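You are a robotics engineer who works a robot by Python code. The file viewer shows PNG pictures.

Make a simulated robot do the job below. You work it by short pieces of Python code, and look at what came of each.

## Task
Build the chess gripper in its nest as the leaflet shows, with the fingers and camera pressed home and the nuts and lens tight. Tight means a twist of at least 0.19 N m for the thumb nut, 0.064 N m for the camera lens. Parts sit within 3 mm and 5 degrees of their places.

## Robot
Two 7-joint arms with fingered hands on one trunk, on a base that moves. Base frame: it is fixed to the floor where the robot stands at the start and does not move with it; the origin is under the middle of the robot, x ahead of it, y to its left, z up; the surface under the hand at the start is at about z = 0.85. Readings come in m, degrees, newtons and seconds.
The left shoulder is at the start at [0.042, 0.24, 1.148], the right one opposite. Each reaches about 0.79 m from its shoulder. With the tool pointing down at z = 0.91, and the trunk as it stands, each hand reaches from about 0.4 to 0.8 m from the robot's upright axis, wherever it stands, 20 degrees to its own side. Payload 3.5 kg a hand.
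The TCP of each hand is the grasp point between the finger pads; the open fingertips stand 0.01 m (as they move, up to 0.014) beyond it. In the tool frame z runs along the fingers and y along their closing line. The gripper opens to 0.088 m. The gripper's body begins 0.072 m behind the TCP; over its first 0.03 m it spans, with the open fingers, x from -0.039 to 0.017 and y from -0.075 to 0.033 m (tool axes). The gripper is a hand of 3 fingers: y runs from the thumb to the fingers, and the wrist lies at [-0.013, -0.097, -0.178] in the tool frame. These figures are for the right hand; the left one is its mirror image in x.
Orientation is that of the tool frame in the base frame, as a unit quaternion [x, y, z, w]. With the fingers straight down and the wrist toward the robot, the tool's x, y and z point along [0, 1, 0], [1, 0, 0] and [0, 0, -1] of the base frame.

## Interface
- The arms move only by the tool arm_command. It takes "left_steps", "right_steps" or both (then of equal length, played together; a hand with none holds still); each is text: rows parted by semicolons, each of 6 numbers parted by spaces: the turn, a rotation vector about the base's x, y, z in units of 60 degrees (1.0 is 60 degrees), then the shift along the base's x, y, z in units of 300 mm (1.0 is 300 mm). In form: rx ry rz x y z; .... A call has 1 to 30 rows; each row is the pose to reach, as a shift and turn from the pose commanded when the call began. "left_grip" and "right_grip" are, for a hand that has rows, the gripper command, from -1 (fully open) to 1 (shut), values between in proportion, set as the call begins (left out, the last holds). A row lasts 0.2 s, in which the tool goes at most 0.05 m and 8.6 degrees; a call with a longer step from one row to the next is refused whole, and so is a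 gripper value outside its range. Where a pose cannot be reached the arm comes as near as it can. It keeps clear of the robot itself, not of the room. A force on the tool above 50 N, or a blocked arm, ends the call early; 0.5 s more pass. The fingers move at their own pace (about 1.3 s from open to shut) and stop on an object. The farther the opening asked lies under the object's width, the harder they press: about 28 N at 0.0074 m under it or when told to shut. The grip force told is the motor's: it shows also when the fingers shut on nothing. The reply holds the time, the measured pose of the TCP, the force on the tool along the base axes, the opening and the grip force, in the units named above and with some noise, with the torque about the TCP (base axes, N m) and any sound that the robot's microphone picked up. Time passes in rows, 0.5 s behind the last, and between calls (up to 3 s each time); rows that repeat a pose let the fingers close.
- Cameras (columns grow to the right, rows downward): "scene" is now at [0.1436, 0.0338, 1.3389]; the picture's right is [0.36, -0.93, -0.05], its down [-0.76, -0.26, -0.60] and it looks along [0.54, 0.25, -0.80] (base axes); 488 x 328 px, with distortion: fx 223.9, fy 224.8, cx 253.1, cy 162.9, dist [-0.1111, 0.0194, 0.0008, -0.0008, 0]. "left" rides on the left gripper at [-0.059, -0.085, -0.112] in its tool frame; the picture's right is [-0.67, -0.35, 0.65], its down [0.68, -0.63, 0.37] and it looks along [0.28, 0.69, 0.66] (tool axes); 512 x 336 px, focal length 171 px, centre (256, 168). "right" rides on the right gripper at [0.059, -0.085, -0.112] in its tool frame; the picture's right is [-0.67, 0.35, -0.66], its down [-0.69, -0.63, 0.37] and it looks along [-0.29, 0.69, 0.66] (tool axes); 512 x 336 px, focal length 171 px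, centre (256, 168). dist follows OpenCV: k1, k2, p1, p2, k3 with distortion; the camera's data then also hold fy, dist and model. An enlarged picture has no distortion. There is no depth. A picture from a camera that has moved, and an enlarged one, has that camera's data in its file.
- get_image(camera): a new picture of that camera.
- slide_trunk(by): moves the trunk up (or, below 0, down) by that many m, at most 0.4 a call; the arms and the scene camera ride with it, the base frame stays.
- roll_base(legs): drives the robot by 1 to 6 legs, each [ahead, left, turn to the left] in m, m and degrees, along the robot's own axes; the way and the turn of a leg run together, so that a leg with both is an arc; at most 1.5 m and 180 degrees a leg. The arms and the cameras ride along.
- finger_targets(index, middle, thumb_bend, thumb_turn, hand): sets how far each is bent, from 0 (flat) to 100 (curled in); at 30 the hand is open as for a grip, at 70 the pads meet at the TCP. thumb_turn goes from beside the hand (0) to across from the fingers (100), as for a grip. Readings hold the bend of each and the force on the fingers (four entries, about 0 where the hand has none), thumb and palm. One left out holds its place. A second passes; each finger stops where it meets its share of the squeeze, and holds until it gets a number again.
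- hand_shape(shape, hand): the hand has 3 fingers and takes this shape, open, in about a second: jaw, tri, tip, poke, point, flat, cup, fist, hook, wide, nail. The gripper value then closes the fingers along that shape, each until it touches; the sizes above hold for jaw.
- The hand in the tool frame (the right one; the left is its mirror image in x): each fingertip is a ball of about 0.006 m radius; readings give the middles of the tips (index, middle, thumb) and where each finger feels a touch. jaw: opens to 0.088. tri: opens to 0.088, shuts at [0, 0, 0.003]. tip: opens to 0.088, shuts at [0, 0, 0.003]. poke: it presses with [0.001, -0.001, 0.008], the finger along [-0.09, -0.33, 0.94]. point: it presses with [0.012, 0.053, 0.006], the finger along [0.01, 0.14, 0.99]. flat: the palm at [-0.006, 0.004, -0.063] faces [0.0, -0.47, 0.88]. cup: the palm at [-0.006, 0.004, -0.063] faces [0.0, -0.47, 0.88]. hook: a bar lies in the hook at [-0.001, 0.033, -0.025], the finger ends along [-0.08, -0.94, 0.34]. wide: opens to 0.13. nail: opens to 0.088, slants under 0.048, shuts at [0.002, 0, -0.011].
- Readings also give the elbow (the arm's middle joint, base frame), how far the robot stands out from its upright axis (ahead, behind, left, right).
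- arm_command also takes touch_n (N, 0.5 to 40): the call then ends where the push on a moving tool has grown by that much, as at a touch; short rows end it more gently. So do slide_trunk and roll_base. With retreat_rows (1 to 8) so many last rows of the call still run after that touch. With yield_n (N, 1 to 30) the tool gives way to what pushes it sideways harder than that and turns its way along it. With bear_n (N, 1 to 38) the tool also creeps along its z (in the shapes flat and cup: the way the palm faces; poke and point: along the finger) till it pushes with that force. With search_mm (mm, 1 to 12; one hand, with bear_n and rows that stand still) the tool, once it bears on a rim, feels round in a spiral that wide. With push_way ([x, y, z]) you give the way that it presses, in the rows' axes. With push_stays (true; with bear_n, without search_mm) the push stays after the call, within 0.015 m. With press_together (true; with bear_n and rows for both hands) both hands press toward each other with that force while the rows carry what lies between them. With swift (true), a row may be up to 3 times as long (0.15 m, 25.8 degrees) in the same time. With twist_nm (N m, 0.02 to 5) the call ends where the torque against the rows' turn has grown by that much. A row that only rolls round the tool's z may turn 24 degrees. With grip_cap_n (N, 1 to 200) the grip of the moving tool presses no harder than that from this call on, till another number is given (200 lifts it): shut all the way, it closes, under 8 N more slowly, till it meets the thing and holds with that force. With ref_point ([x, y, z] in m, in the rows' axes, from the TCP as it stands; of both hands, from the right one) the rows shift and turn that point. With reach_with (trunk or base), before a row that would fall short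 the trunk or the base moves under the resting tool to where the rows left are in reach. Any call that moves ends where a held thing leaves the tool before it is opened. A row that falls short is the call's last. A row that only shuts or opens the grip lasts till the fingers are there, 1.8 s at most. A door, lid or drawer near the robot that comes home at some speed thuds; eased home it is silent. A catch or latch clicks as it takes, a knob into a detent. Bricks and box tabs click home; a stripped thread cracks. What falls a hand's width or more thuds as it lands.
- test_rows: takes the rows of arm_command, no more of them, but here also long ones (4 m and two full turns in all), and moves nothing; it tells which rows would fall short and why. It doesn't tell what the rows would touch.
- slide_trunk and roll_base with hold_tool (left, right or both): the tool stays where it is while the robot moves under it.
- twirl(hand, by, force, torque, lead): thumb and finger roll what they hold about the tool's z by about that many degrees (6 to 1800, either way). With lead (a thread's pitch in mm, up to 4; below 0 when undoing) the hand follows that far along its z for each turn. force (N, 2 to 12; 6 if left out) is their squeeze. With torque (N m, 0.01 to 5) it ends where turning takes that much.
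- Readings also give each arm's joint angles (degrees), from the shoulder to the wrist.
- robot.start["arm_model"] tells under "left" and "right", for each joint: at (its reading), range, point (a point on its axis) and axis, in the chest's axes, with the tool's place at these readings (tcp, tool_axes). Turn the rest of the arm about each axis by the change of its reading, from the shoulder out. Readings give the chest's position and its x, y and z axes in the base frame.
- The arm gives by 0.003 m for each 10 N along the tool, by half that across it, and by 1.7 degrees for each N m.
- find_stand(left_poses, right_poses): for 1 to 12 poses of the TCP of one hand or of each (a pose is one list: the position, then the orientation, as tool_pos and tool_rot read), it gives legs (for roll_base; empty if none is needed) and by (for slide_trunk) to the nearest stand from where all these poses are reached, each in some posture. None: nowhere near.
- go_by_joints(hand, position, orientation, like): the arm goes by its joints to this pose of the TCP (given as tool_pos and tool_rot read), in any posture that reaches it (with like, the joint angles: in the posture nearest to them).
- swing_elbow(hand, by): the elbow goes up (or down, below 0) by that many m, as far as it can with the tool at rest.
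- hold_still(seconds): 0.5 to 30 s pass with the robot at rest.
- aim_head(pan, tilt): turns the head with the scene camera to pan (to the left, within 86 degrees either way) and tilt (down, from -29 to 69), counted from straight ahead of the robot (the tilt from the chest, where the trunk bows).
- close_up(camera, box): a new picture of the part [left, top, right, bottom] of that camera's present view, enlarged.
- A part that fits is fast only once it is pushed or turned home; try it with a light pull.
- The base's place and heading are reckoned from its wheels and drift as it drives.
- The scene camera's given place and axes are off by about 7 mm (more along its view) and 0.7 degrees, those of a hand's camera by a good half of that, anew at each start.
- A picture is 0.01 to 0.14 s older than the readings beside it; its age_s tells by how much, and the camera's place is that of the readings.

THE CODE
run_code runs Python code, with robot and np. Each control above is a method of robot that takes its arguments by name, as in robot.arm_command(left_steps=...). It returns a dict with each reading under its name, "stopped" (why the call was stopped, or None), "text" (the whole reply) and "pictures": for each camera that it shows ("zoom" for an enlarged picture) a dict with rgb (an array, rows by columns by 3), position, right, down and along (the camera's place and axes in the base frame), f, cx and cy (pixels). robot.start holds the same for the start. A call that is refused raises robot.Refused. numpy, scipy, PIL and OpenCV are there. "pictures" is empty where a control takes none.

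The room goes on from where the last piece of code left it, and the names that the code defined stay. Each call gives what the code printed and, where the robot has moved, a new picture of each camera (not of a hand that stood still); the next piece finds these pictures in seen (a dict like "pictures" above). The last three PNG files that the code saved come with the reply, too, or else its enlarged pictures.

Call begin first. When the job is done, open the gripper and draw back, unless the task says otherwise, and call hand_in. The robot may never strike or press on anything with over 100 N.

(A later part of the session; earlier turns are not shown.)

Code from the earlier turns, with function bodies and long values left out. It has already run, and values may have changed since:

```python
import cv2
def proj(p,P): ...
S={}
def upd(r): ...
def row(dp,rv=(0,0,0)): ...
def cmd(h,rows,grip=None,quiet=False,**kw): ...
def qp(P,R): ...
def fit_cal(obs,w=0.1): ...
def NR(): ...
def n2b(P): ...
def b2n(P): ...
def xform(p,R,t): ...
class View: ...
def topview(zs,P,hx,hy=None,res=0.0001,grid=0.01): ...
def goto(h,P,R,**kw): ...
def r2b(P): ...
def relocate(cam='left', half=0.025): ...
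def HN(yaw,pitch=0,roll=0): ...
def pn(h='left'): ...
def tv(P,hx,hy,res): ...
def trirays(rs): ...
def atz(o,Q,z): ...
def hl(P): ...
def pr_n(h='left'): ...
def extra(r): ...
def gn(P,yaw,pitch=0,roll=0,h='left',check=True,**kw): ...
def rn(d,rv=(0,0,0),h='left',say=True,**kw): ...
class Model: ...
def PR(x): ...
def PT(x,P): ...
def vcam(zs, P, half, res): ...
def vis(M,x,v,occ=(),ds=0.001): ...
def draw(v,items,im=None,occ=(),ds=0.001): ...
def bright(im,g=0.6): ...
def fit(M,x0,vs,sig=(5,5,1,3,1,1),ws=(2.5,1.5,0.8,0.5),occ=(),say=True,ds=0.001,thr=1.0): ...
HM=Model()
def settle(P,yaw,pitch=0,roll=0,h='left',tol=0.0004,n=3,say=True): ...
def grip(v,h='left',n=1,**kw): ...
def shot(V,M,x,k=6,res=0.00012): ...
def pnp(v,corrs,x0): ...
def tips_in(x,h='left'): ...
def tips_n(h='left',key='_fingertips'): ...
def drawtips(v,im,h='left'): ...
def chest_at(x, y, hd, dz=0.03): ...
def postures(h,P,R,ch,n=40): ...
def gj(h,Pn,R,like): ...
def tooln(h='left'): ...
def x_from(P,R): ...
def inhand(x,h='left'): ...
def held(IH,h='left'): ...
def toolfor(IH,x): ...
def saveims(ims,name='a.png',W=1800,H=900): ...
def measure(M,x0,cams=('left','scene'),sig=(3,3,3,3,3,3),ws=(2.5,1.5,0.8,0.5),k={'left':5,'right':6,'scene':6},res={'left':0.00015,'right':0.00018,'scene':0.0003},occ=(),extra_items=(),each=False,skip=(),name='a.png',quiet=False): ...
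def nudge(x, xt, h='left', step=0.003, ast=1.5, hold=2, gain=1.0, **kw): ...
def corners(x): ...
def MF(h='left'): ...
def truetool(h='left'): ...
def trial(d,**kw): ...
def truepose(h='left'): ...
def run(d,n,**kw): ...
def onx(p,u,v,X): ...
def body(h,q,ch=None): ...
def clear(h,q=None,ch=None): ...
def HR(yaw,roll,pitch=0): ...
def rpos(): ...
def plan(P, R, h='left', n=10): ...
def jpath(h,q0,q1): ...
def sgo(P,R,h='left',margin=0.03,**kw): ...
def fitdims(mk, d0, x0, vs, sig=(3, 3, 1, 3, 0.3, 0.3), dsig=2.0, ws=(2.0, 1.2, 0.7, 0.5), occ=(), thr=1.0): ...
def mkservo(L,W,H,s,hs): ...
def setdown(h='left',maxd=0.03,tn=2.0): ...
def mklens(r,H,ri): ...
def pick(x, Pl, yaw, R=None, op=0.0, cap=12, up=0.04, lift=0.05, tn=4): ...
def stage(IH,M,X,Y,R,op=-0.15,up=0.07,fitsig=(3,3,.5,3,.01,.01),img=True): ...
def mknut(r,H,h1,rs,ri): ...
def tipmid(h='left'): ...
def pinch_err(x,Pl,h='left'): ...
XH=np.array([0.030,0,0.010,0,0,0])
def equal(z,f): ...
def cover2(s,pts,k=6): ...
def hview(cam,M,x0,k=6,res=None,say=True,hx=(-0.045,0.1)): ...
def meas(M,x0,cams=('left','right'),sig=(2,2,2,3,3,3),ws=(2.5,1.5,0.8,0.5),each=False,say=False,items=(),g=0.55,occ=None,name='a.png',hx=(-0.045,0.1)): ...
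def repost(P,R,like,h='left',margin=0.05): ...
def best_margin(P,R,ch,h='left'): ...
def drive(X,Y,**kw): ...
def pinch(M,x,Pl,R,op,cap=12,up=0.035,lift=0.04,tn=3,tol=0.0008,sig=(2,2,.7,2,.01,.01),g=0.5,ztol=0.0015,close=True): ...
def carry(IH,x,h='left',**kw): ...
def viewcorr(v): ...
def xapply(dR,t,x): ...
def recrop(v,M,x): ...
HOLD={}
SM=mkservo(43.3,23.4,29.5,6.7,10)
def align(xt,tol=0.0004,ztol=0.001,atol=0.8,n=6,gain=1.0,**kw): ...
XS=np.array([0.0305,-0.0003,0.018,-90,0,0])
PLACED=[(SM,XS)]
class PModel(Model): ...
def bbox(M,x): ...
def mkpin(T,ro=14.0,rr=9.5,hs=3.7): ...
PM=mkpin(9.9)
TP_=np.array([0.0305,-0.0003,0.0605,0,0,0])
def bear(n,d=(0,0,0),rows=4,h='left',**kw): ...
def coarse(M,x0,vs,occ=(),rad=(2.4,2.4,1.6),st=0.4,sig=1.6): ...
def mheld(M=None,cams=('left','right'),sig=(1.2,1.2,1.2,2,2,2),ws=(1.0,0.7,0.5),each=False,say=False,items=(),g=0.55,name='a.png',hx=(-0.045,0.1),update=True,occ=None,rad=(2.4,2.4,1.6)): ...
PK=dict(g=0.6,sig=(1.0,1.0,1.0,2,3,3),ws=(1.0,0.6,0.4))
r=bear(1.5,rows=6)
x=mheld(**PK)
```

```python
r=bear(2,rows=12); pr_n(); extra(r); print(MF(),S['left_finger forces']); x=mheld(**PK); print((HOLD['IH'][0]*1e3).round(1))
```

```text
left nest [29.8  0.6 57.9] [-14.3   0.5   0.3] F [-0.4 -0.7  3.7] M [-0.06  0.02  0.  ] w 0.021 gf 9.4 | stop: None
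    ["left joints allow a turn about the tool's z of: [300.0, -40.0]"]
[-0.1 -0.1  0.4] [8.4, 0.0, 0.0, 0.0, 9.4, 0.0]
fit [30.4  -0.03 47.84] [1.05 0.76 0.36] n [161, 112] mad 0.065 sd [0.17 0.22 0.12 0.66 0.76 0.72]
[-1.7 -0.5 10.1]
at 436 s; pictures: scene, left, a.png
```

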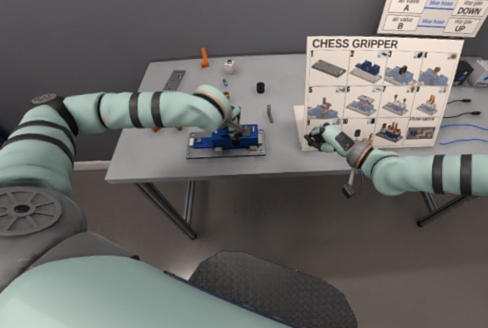

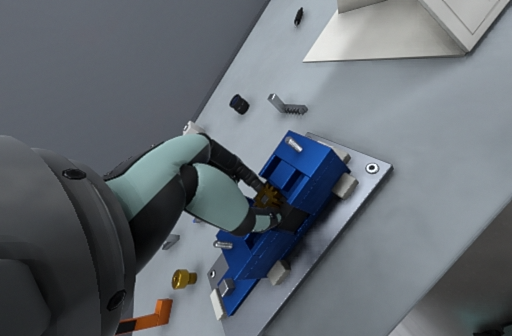

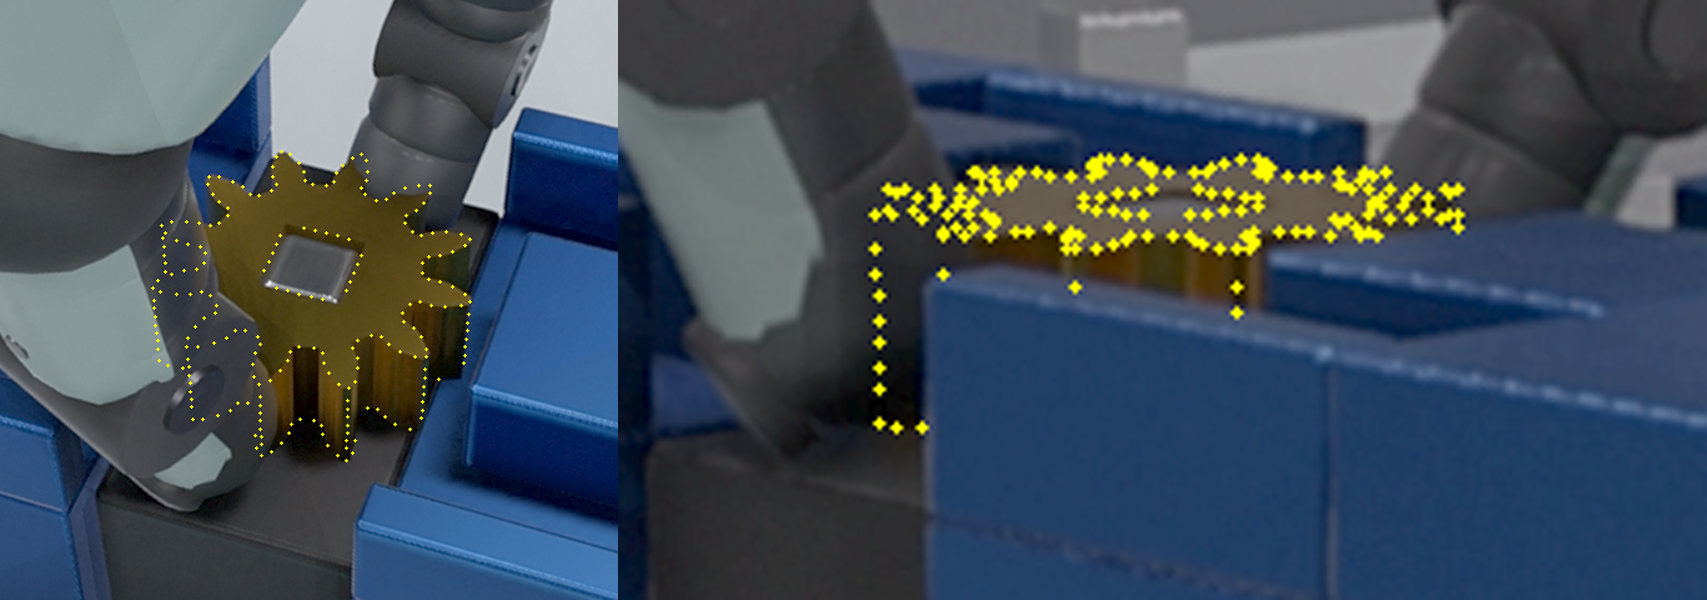

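```python
rn([0,0,0.001],hold=1,say=False)
grip(0.27,n=2)
rn([0,0,0.05],step=0.004,touch_n=4)
XP=meas(PM,[0.0304,-0.0001,0.048,0.5,0,0],sig=(.7,.7,.3,2,.5,.5),ws=(1,0.6,0.4),g=0.6,name='b.png')
PLACED=[(SM,XS),(PM,XP)]
sgo([0.10,0.10,0.10],HN(-30),hold=2)
V1=View('left'); Zq1=V1.cover([[x,y,z] for x in(.115,.155) for y in(.07,.145) for z in(0,.04)])
sgo([0.12,0.15,0.09],HN(-80),hold=2)
V2=View('left'); Zq2=V2.cover([[x,y,z] for x in(.115,.155) for y in(.07,.145) for z in(0,.04)])
print(V1.full['position'],V2.full['position'])
saveims([bright(topview(Z,[0.138,0.112,0.01],0.028,0.042,0.00009,0.005),0.8) for Z in(Zq1,Zq2)])
```

```text
left nest [30.1  0.9 57. ] [-14.3   0.4   0.2] F [ 0.1 -0.2  0.2] M [-0.01  0.02 -0.02] w 0.0327 gf 0.1 | stop: None
    ["left joints allow a turn about the tool's z of: [300.0, -40.0]"]
   bend [55.0, 100.0, 56.0, 100.0] ff [0.1, 0.0, 0.0, 0.0, 0.1, 0.0] tips [[-1.2, 21.5, 3.5], [7.3, -2.0, -49.0], [0.6, -24.0, 2.3]]
left nest [ 30.6  -1.1 106.5] [-14.3   0.5   0.3] F [ 0.5  0.1 -0.2] M [0.02 0.03 0.  ] w 0.0323 gf 0.1 | stop: None
    ["left joints allow a turn about the tool's z of: [160.0, -40.0]"]
fit [30.44 -0.14 47.93] [1.13 0.12 0.11] n [218, 131] mad 0.08 sd [0.11 0.14 0.11 0.49 0.41 0.41]
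left nest [ 98.3 101.3 102. ] [-29.9   0.1   0.1] F [-0.3  0.  -0.4] M [-0.01 -0.01 -0.02] w 0.0323 gf 0.1 | stop: None
   q [63.9, 54.1, -56.0, 93.9, 72.1, -75.9, 68.4] {'upper': 0.224, 'fore': 0.144, 'wrist': 0.113, 'hand': 0.092, 'cam': 0.119}
left screws [(1, [2.2, -0.9])] corr [-2.   0.8  0.2] [-0.03 -0.03  0.03] res px 0.04
left nest [123.3 150.2  88.3] [-80.   -0.2  -0.2] F [-0.6 -0.4  0.2] M [-0.02  0.01 -0.02] w 0.0323 gf 0.0 | stop: None
   q [68.4, 39.7, -46.1, 52.3, 112.3, -75.4, -22.4] {'upper': 0.212, 'fore': 0.139, 'wrist': 0.114, 'hand': 0.087, 'cam': 0.143}
left screws [(1, [0.5, -1.1])] corr [-0.4  1.  -0.3] [-0.02 -0.01  0.02] res px 0.02
[ 0.10513379 -0.0025893   0.21737322] [0.04666961 0.07805656 0.2046118 ]
at 445 s; pictures: scene, left, b.png, a.png
```

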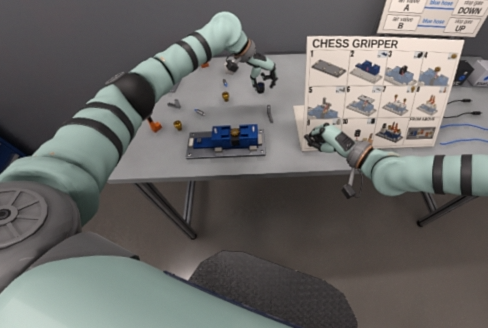

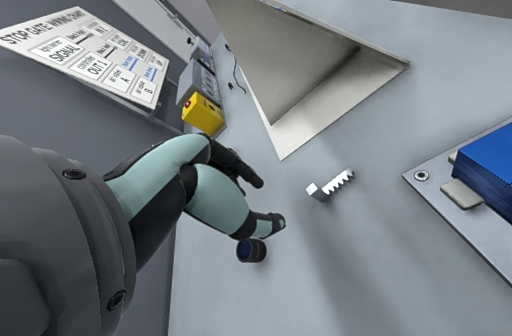

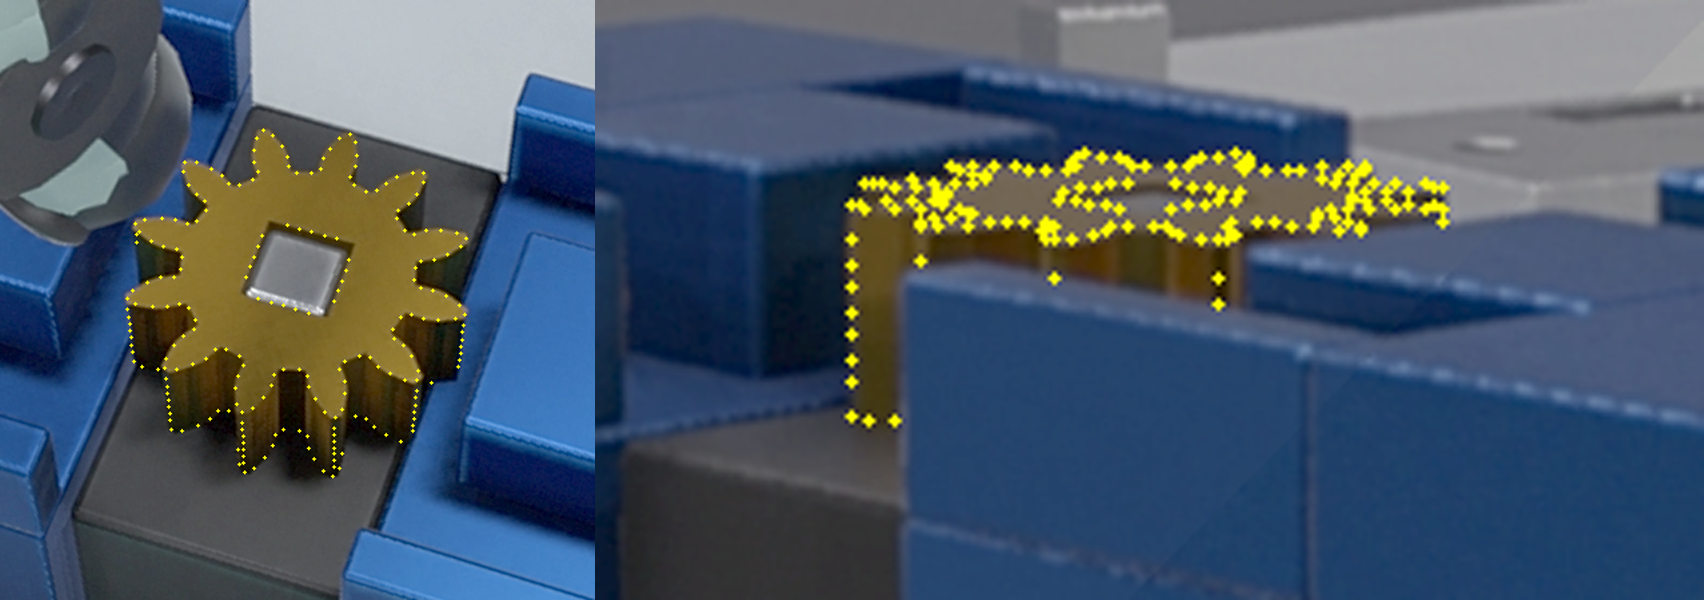

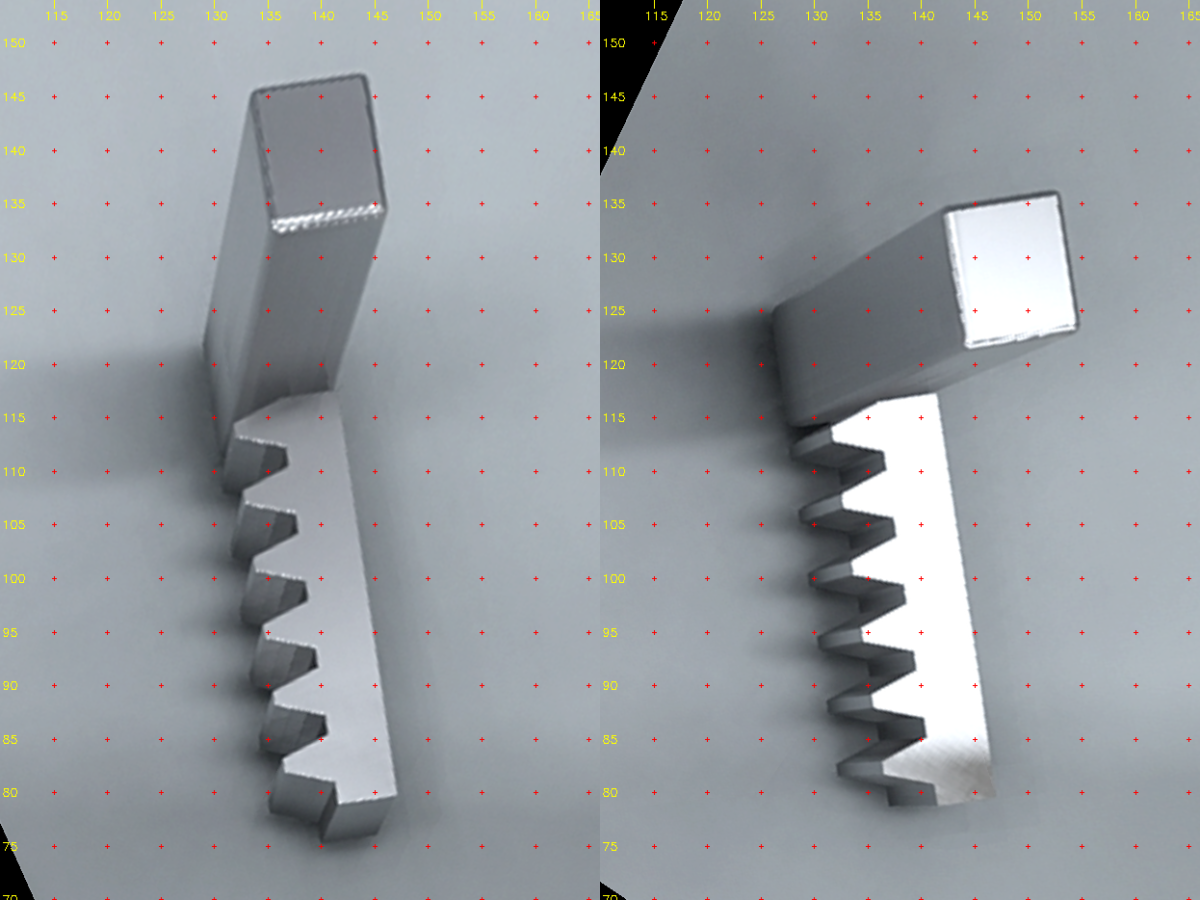

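```python
def mkrack(Hp,x1=9.14,L=44,w=5,T=10,pl=6):
    pts=[(pl,w),(pl,-0.5)]; tips=[]
    for k in range(6):
        c_=x1+6.283*k; pts+=[(c_-2.25,-0.5),(c_-0.62,-w),(c_+0.62,-w),(c_+2.25,-0.5)]; tips+=[(c_-0.62,-w),(c_+0.62,-w)]
    pts+=[(L,-0.5),(L,w)]
    M=PModel().prism(pts,0,T,verts=tips+[(L,w),(L,-0.5)]); M.box((-pl,pl),(-w,w),(0,Hp)); return M
xk=np.array([0.1355,0.1228,0,-82,0,0]); KM=mkrack(34)
P_=np.array([0.138,0.108,0.015]); v1=vcam(Zq1,P_,0.036,0.0001); v2=vcam(Zq2,P_,0.036,0.0001)
xk=coarse(KM,xk,[v1,v2],rad=(2.4,2.4,0.4))
xk,dk=fitdims(mkrack,[34,9.14,44,5,10,6],xk,[v1,v2],sig=(2,2,.5,3,.01,.01),dsig=[2,.5,.5,.3,.5,.3],ws=(2,1.2,0.7,0.4)); KM=mkrack(*dk)
saveims([draw(v,[(KM,xk,(255,0,0))],bright(v['rgb'],0.8)) for v in(v1,v2)],H=720)
```

```text
fitdims [135.57 122.48   0.42] [-81.74   0.     0.  ] dims [34.56  8.4  44.12  4.94 10.01  5.81] sd [0.5  0.14 0.22 0.07 0.33 0.11] mad 0.072
at 445 s; pictures: a.png
```

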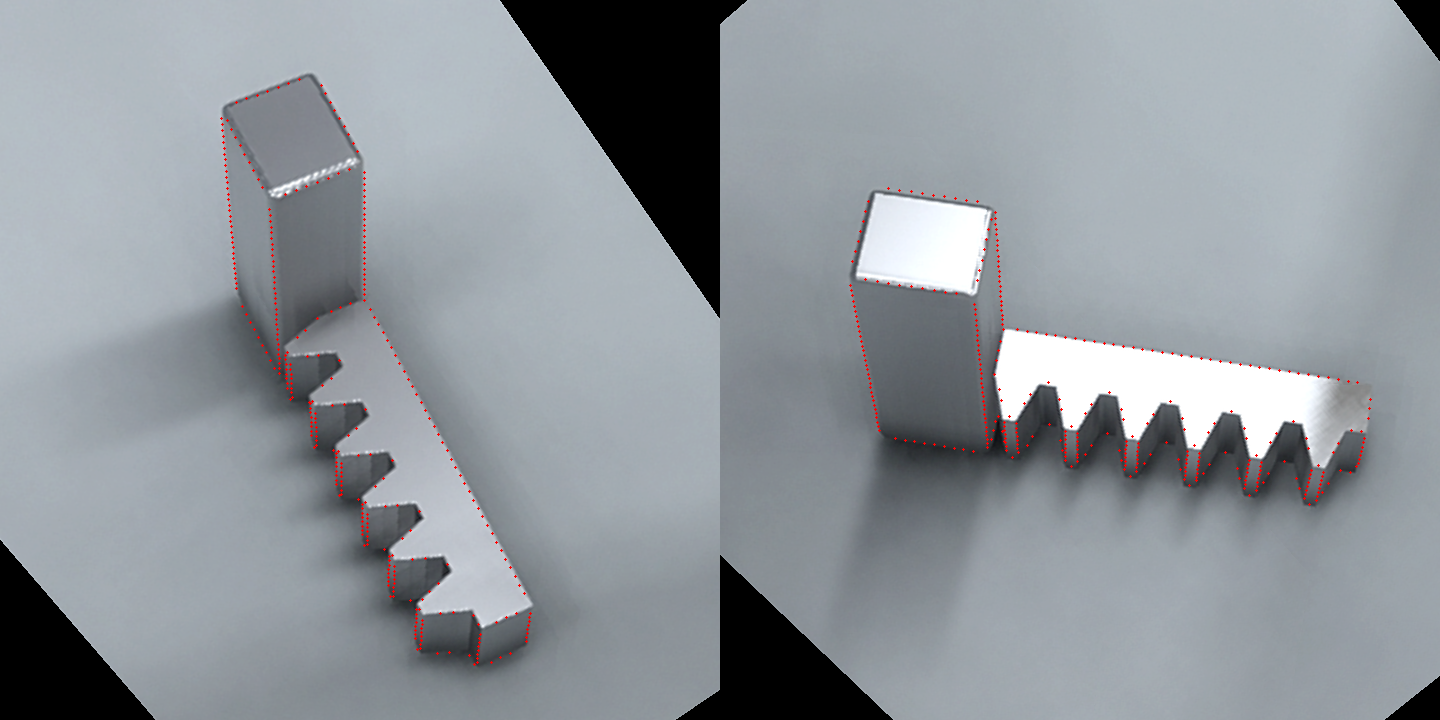

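```python
KM=mkrack(34.8,8.3,44,4.92,10,5.85)
IH=pinch(KM,xk,[0.001,0,0.026],HN(xk[3]),0.42,cap=18,g=0.8,lift=0.02); print((IH[0]*1e3).round(1))
```

```text
left nest [134.6 121.3  64.2] [-81.7  -0.2   0.2] F [-1.   0.9  0.3] M [-0.04  0.01 -0.01] w 0.0257 gf 0.1 | stop: None
   q [64.3, 40.3, -47.5, 60.7, 108.3, -71.4, -19.5] {'upper': 0.194, 'fore': 0.124, 'wrist': 0.098, 'hand': 0.069, 'cam': 0.131}
fit [135.94 121.19   0.15] [-81.17  -0.    -0.  ] n [321] mad 0.077 sd [0.32 0.2  0.62 0.37 0.01 0.01]
err tool [-0.2 -0.4  1.7]
err tool [-0.9 -1.4 -2.3]
err tool [-0.5 -0.1  0.3]
left nest [136.8 120.3  29.7] [-81.7  -0.2   0.2] F [ 0.1 -0.   0.7] M [0.02 0.01 0.01] w 0.0021 gf 17.7 | stop: None
    ["left joints allow a turn about the tool's z of: [20.0, -140.0]"]
   bend [67.0, 99.0, 67.0, 100.0] ff [17.9, 0.0, 0.0, 0.0, 18.0, 0.0] tips [[-0.9, 7.0, 4.0], [7.1, -2.5, -46.7], [1.4, -9.2, 2.0]]
[[-0.0008, 0.0043, 0.0043], None, [0.0001, -0.0059, 0.0019]]
fit [134.55 121.55   1.16] [-84.99   0.7    1.03] n [281] mad 0.065 sd [0.28 0.24 0.36 0.57 0.72 0.95]
left nest [137.3 120.1  49.4] [-81.7  -0.2   0.2] F [ 0.5  0.  -0.7] M [ 0.01 -0.    0.  ] w 0.0021 gf 18.2 | stop: None
    ["left joints allow a turn about the tool's z of: [30.0, -150.0]"]
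[[-0.0007, 0.0039, 0.0044], None, [0.0004, -0.0058, 0.0016]]
fit [134.13 121.68  20.44] [-85.58   1.56   1.88] n [283] mad 0.055 sd [0.32 0.27 0.53 0.63 0.89 0.84]
[ 1.9 -2.8 29. ]
at 453 s; pictures: scene, left, b.png
```

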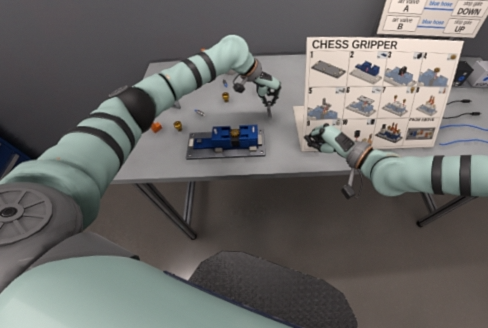

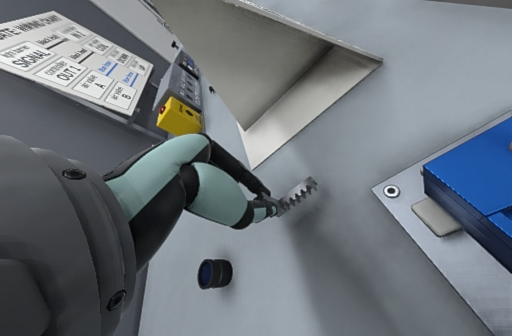

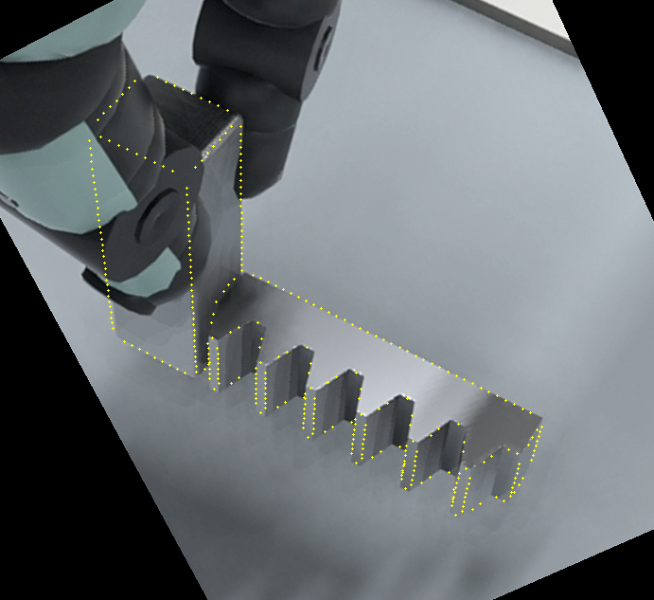

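```python
HOLD.update(M=KM,IH=IH)
carry(IH,[0.09,0.11,0.07,-60,0,0],step=0.012,ast=3)
carry(IH,[0.01,0.08,0.08,0,0,0],step=0.012,ast=3)
carry(IH,[0.0062,0.0152,0.082,0,0,0],step=0.012,ast=3)
carry(IH,[0.0062,0.0152,0.065,0,0,0],step=0.006,hold=2)
KK=dict(g=0.7,sig=(1.0,1.0,1.0,3,3,3),ws=(1.5,1.0,0.6,0.4))
x=mheld(each=True,say=True,items=[(PM,XP)],**KK)
```

```text
left nest [ 92.1 111.9  98.7] [-56.1   1.4  -1.9] F [ 0.2 -0.8  0.2] M [ 0.    0.03 -0.04] w 0.0016 gf 18.3 | stop: None
   q [60.3, 55.3, -50.8, 84.9, 91.3, -62.1, 20.7] {'upper': 0.218, 'fore': 0.173, 'wrist': 0.139, 'hand': 0.099, 'cam': 0.164}
left nest [ 10.2  79.3 109.2] [ 3.7  1.7 -1.5] F [-0.5 -0.8 -1.4] M [-0.01  0.01  0.  ] w 0.0016 gf 18.4 | stop: None
   q [59.0, 63.7, -55.5, 109.6, 71.1, -99.8, 115.0] {'upper': 0.236, 'fore': 0.201, 'wrist': 0.18, 'hand': 0.143, 'cam': 0.15}
left nest [  5.7  17.7 111.3] [ 3.7  1.3 -1.4] F [-0.1  0.2 -0.3] M [-0.01  0.    0.02] w 0.0016 gf 17.8 | stop: None
   q [57.4, 67.1, -56.8, 123.6, 75.0, -108.7, 128.1] {'upper': 0.241, 'fore': 0.23, 'wrist': 0.181, 'hand': 0.144, 'cam': 0.187}
left nest [ 8.1 17.8 93.5] [ 4.2  1.2 -1.9] F [-0.1  0.6 -0.4] M [ 0.01 -0.    0.  ] w 0.0016 gf 17.9 | stop: None
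   q [55.7, 65.6, -57.6, 122.3, 71.8, -107.2, 128.4] {'upper': 0.23, 'fore': 0.213, 'wrist': 0.164, 'hand': 0.127, 'cam': 0.179}
  left n 2 housing at [-0.05  0.1   0.02] [0.04 0.08 0.03]
  right n 0 housing at [ 0.92  0.58 -0.08] [-0.18  0.15  0.04]
guess [ 4.7  15.46 65.28] [ 0.29 -0.27 -0.29] coarse [ 1.6  1.6 -1.6]
fit [ 6.32 16.17 63.83] [ 3.07 -0.36 -0.52] n [298] mad 0.061 sd [0.22 0.35 0.59 0.62 0.9  0.85]
fit [ 5.89 16.51 63.61] [ 3.46 -0.55 -0.17] n [266] mad 0.062 sd [0.75 0.63 0.22 0.53 1.08 0.45]
fit [ 6.2  16.19 63.68] [ 3.47 -0.61 -0.13] n [296, 267] mad 0.061 sd [0.11 0.2  0.19 0.35 0.67 0.39]
at 462 s; pictures: scene, left, a.png
```

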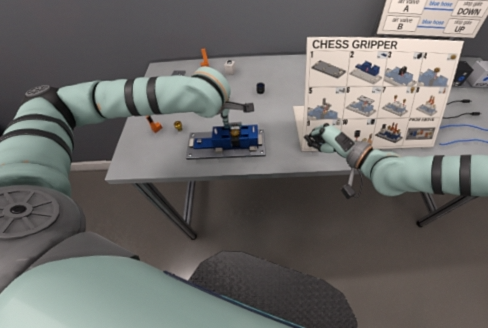

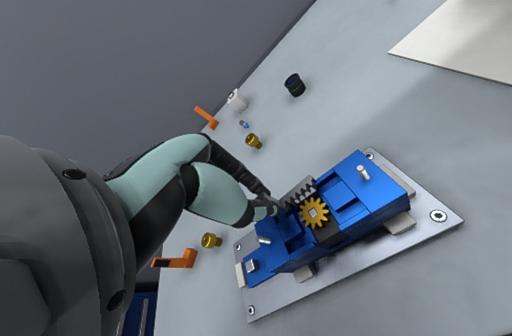

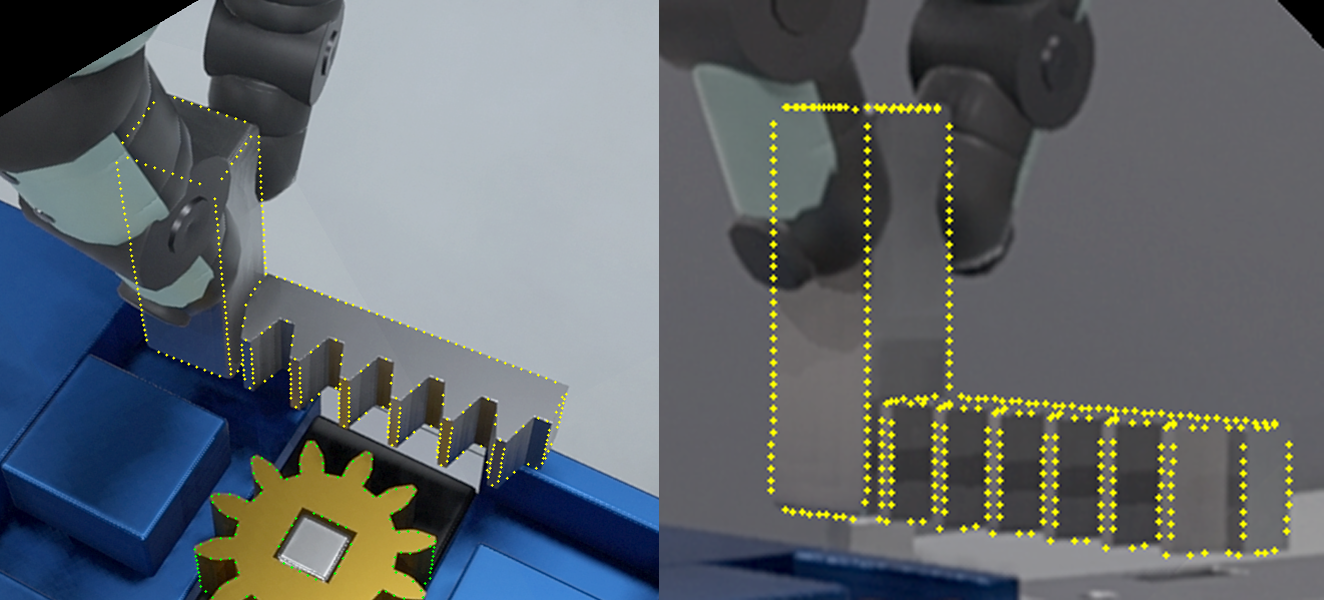

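```python
TK=np.array([0.0062,0.0153,0.060,0,0,0])
x=align(TK,tol=0.0005,ztol=0.0012,atol=0.8,n=6,**KK)
r=bear(1.5,[TK[0]-x[0],TK[1]-x[1],0],rows=7); pr_n(); print(MF()); x=mheld(items=[(PM,XP)],**KK)
```

```text
fit [11.87 14.79 59.94] [-0.03 -0.12 -0.36] n [211, 190] mad 0.072 sd [0.13 0.25 0.19 0.49 0.82 0.41]
fit [ 2.12 14.84 59.94] [ 0.36 -0.11  0.24] n [297, 253] mad 0.066 sd [0.11 0.22 0.22 0.36 0.75 0.42]
fit [ 5.15 15.35 59.79] [ 0.23 -0.47 -0.26] n [296, 256] mad 0.068 sd [0.11 0.22 0.2  0.35 0.77 0.4 ]
fit [ 5.73 15.18 60.02] [ 0.05 -0.34 -0.45] n [298, 265] mad 0.077 sd [0.11 0.23 0.2  0.36 0.76 0.39]
F [ 0.2 -0.1 -0.2]
left nest [ 9.  16.5 87.6] [ 0.6  2.5 -1.9] F [-0.4 -0.6 -0.1] M [-0.    0.02  0.01] w 0.0016 gf 18.5 | stop: None
[-0.1  0.  -0.8]
fit [ 6.23 15.52 57.06] [-0.14 -0.57  0.08] n [291, 245] mad 0.075 sd [0.12 0.22 0.26 0.36 0.76 0.47]
at 468 s; pictures: scene, left, a.png
```

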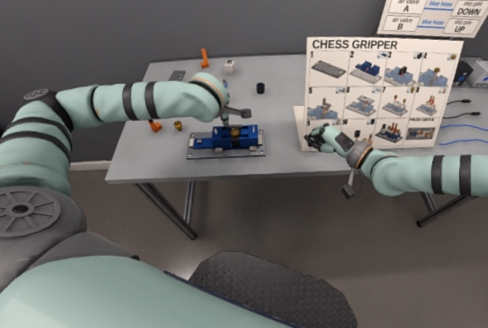

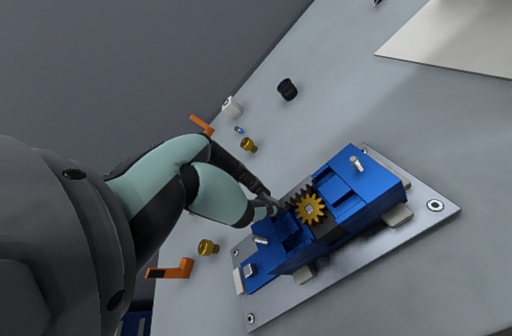

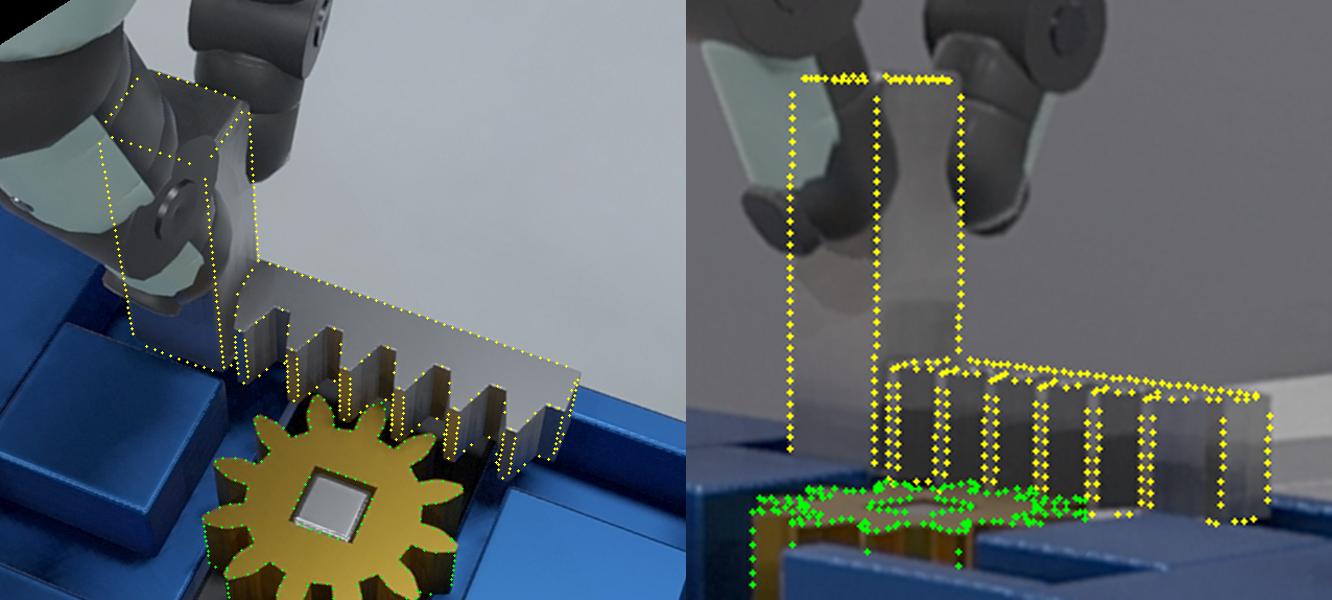

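```python
r=bear(2,rows=16); pr_n(); print(MF()); x=mheld(items=[(PM,XP)],**KK)
```

```text
left nest [ 8.  17.3 78.2] [ 0.6  2.5 -1.9] F [-0.5 -0.7  0.6] M [-0.03 -0.02  0.01] w 0.0016 gf 17.8 | stop: None
[ 0.  -0.6 -0.2]
fit [ 6.28 15.5  47.74] [-0.13 -0.45  0.08] n [205, 116] mad 0.09 sd [0.14 0.35 0.24 0.61 0.86 0.48]
at 471 s; pictures: scene, left, a.png
```

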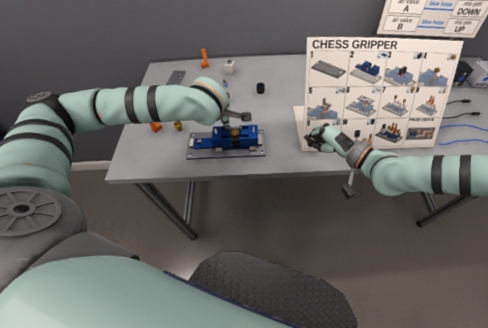

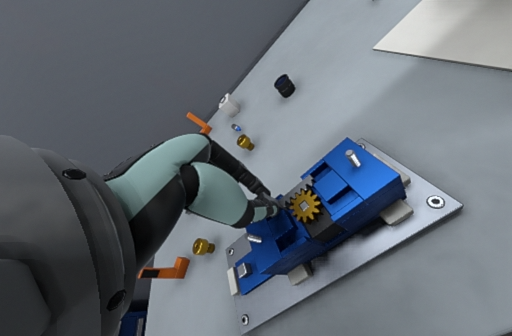

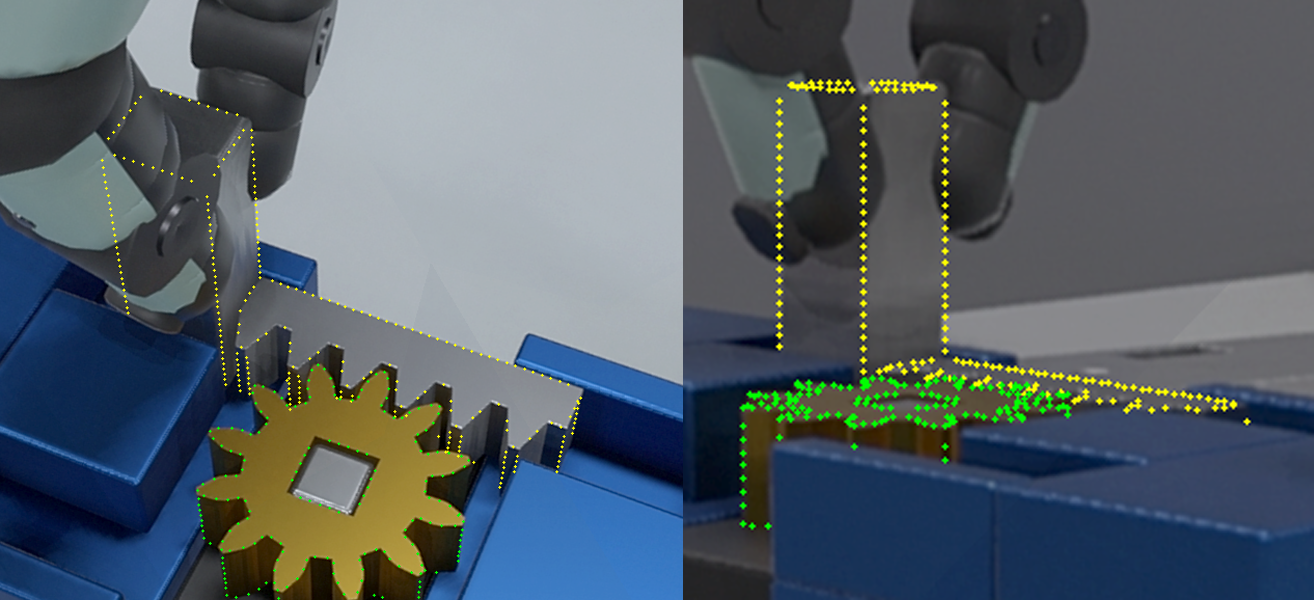

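```python
grip(0.42,n=2)
rn([0,0,0.04],step=0.004,touch_n=4)
XK1=meas(KM,[0.0063,0.0155,0.048,0,0,0],sig=(.7,.7,.3,1,.5,.5),ws=(1,0.6,0.4),g=0.7,name='b.png')
PLACED=[(SM,XS),(KM,XK1)]; XP=meas(PM,XP,sig=(.5,.5,.2,2,.3,.3),ws=(1,0.6,0.4),g=0.6,name='b.png',items=[(KM,XK1)]); PLACED=[(SM,XS),(PM,XP),(KM,XK1)]
xk=np.array([-0.1745,0.176,0,160,0,0])
sgo([-0.10,0.11,0.13],HN(-20))
sgo([-0.185,0.16,0.085],HN(-20),hold=2)
V=View('left',fix=False); v=shot(V,KM,xk,6,0.0001)
xk=coarse(KM,xk,[v],rad=(4,4,0.4),sig=3); xk=fit(KM,xk,[v],sig=(2,2,1,5,.01,.01),ws=(3,2,1.2,0.7,0.4))
saveims([draw(v,[(KM,xk,(255,0,0))],bright(v['rgb'],0.8))],H=600)
```

```text
left nest [ 9.5 17.2 77.2] [ 0.6  2.5 -1.9] F [-1.   0.9 -0.1] M [0.01 0.02 0.01] w 0.0261 gf 0.1 | stop: None
    ["left joints allow a turn about the tool's z of: [320.0, -30.0]"]
   bend [58.0, 94.0, 58.0, 100.0] ff [0.0, 0.0, 0.0, 0.0, 0.0, 0.0] tips [[0.3, 18.5, 3.4], [7.3, -4.8, -41.3], [-0.4, -20.5, 1.9]]
left nest [  8.3  18.6 115.7] [ 0.6  2.5 -1.9] F [ 0.8 -0.1  0.6] M [ 0.   -0.02  0.  ] w 0.026 gf 0.0 | stop: None
    ["left joints allow a turn about the tool's z of: [180.0, -30.0]"]
fit [ 6.3  15.26 47.86] [-0.02  0.04  0.22] n [238, 150] mad 0.099 sd [0.13 0.23 0.16 0.47 0.4  0.3 ]
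fit [30.47 -0.11 47.88] [1.24 0.14 0.14] n [213, 129] mad 0.097 sd [0.11 0.12 0.1  0.49 0.28 0.28]
left nest [-98.6 107.9 132.9] [-19.8  -0.2  -0.2] F [ 0.2 -0.3 -0.4] M [0.02 0.01 0.03] w 0.026 gf 0.1 | stop: None
   q [48.5, 84.1, -46.6, 105.0, 81.5, -64.3, 60.5] {'upper': 0.285, 'fore': 0.256, 'wrist': 0.206, 'hand': 0.166, 'cam': 0.232}
left nest [-185.7  158.8   85.6] [-20.2   0.    0.3] F [ 0.   0.6 -0.1] M [ 0.01 -0.02  0.01] w 0.026 gf 0.0 | stop: None
   q [41.8, 82.7, -45.8, 85.9, 88.3, -50.0, 33.3] {'upper': 0.267, 'fore': 0.209, 'wrist': 0.159, 'hand': 0.119, 'cam': 0.184}
fit [-172.99  174.54   -0.71] [158.38   0.     0.  ] n [236] mad 0.078 sd [0.13 0.57 0.83 0.5  0.01 0.01]
at 478 s; pictures: scene, left, b.png, a.png
```

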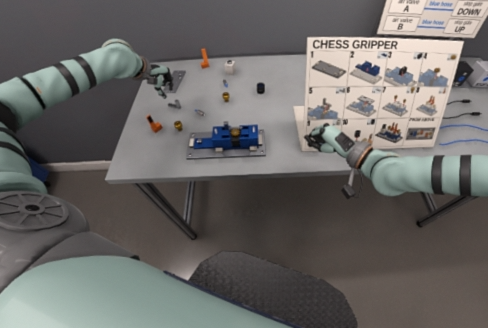

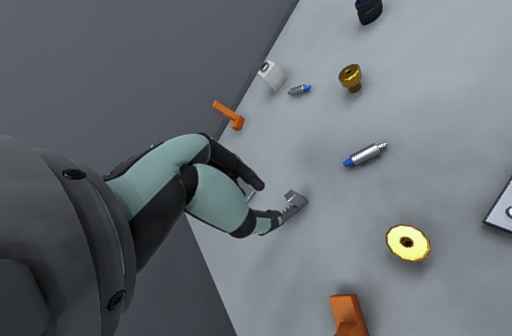

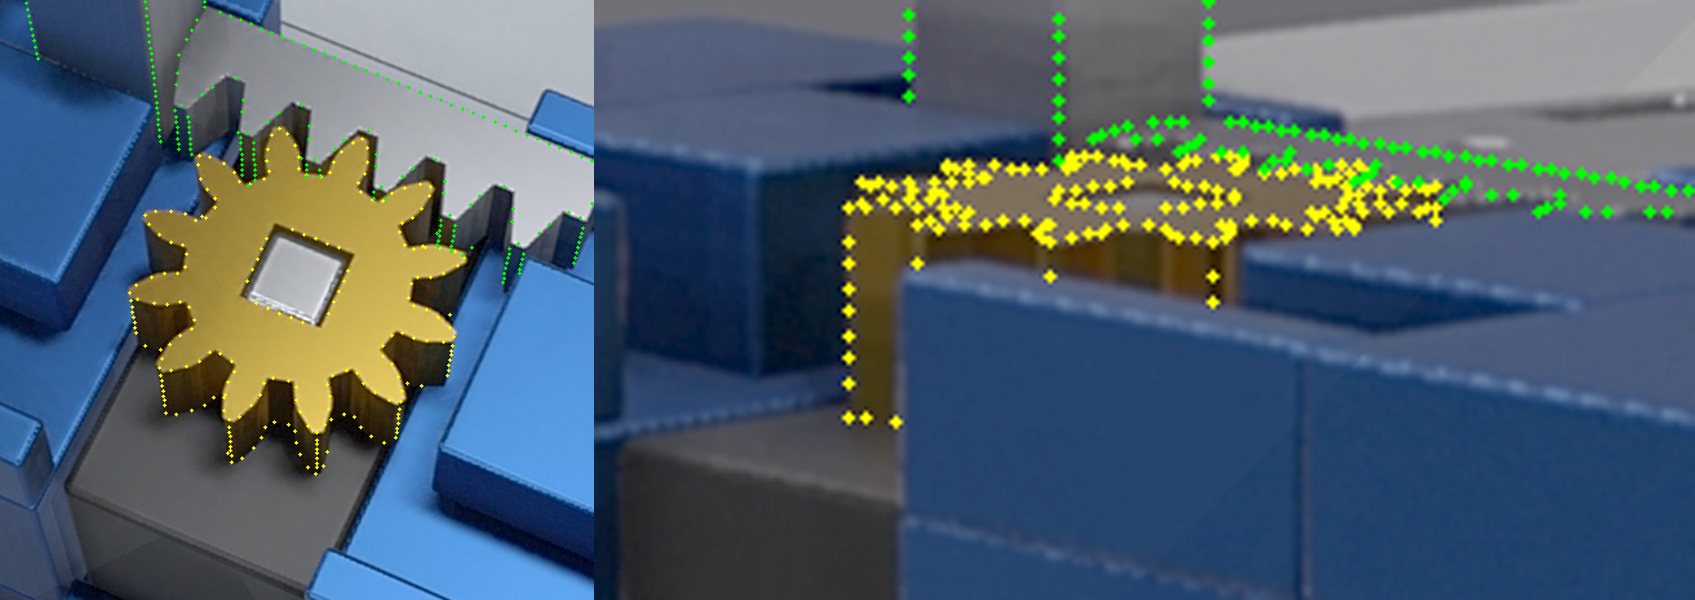

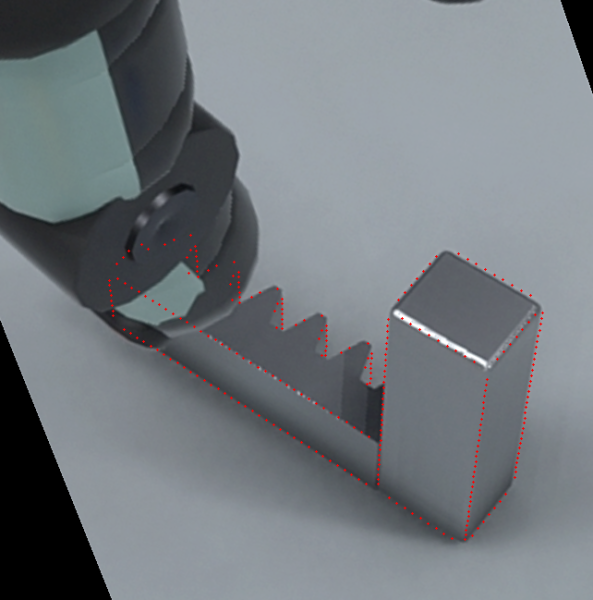

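```python
IH=pinch(KM,xk,[0.001,0,0.026],HN(xk[3]-180),0.42,cap=18,g=0.8,lift=0.02); print((IH[0]*1e3).round(1))
HOLD.update(M=KM,IH=IH)
carry(IH,[-0.15,0.16,0.09,165,0,0],step=0.015,ast=3)
carry(IH,[0.0547,-0.0153,0.095,180,0,0],step=0.015,ast=3)
carry(IH,[0.0547,-0.0153,0.066,180,0,0],step=0.006,hold=2)
x=mheld(each=True,say=True,items=[(PM,XP)],**KK)
```

```text
left nest [-173.5  177.4   61.4] [-21.3   0.1  -0.2] F [-0.2  0.6  0.4] M [ 0.01 -0.    0.02] w 0.026 gf 0.0 | stop: None
   q [43.5, 76.4, -46.4, 78.5, 88.3, -49.2, 28.1] {'upper': 0.242, 'fore': 0.183, 'wrist': 0.134, 'hand': 0.094, 'cam': 0.16}
fit [-174.68  173.75   -0.78] [158.4   0.    0. ] n [234] mad 0.094 sd [0.15 0.53 0.8  0.38 0.01 0.01]
err tool [-0.6 -0.8 -1.5]
err tool [-1.5  1.4  1.5]
err tool [ 1.2  0.8 -1.7]
err tool [-0.2  0.5  1.1]
left nest [-175.5  176.8   28.2] [-21.1  -0.   -0.3] F [-0.8 -0.3  0.3] M [ 0.   -0.02  0.  ] w 0.006 gf 18.1 | stop: None
    ["left joints allow a turn about the tool's z of: [60.0, -120.0]"]
   bend [69.0, 97.0, 66.0, 100.0] ff [16.1, 0.0, 0.0, 0.0, 16.0, 0.0] tips [[-0.7, 6.6, 3.1], [7.5, -2.6, -45.1], [0.2, -8.7, 1.4]]
[[-0.0015, 0.0031, 0.0033], None, [0.0003, -0.0061, 0.0021]]
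fit [-174.73  175.49   -1.06] [156.49  -1.33   0.23] n [197] mad 0.137 sd [0.22 0.45 0.38 0.66 0.9  0.58]
left nest [-174.4  177.6   47.7] [-21.   -0.   -0.3] F [ 0.2  0.2 -0.4] M [-0.02 -0.01  0.01] w 0.0059 gf 17.8 | stop: None
    ["left joints allow a turn about the tool's z of: [60.0, -120.0]"]
[[-0.0012, 0.0038, 0.0028], None, [-0.0005, -0.0061, 0.0025]]
fit [-172.85  173.57   18.06] [156.23  -2.2   -0.62] n [179] mad 0.051 sd [0.21 0.52 0.57 0.49 0.8  0.46]
[-2.8 -3.2 29.7]
left nest [-152.   161.5  119.7] [-12.6   1.7   1. ] F [ 0.5  0.1 -0.1] M [ 0.02 -0.01 -0.02] w 0.0059 gf 18.4 | stop: None
   q [46.9, 81.8, -45.8, 92.2, 79.1, -60.2, 55.4] {'upper': 0.272, 'fore': 0.238, 'wrist': 0.19, 'hand': 0.152, 'cam': 0.213}
left nest [ 52.9 -14.3 127.7] [2.7 2.1 1.2] F [ 0.4 -0.1 -0.8] M [0.02 0.03 0.  ] w 0.0054 gf 18.2 | stop: None
   q [66.8, 59.1, -62.3, 125.5, 85.5, -124.4, 142.0] {'upper': 0.245, 'fore': 0.226, 'wrist': 0.187, 'hand': 0.15, 'cam': 0.186}
left nest [ 52.  -11.2  93.6] [2.6 2.  1.1] F [ 0.   0.6 -0.5] M [-0.03  0.01 -0.02] w 0.0054 gf 17.8 | stop: None
   q [62.5, 57.5, -63.6, 123.4, 77.9, -120.5, 139.5] {'upper': 0.223, 'fore': 0.211, 'wrist': 0.165, 'hand': 0.127, 'cam': 0.169}
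  left n 4 housing at [-0.15  0.24  0.02] [ 0.03 -0.04  0.05]
  right n 0 housing at [ 0.89  0.63 -0.16] [-0.15  0.08 -0.03]
guess [ 52.59 -13.3   63.35] [179.95   0.16   0.05] coarse [1.2 1.6 0.4]
fit [ 53.56 -11.34  64.05] [179.98  -0.6   -0.75] n [109] mad 0.158 sd [0.43 0.56 0.76 1.   1.15 0.74]
fit [ 53.68 -11.66  65.02] [181.26  -1.8   -2.14] n [185] mad 0.135 sd [0.73 0.69 0.3  2.44 1.08 0.61]
fit [ 53.84 -11.67  64.97] [182.17  -1.34  -1.92] n [109, 168] mad 0.105 sd [0.31 0.38 0.19 0.91 0.84 0.4 ]
at 494 s; pictures: scene, left, b.png, a.png
```

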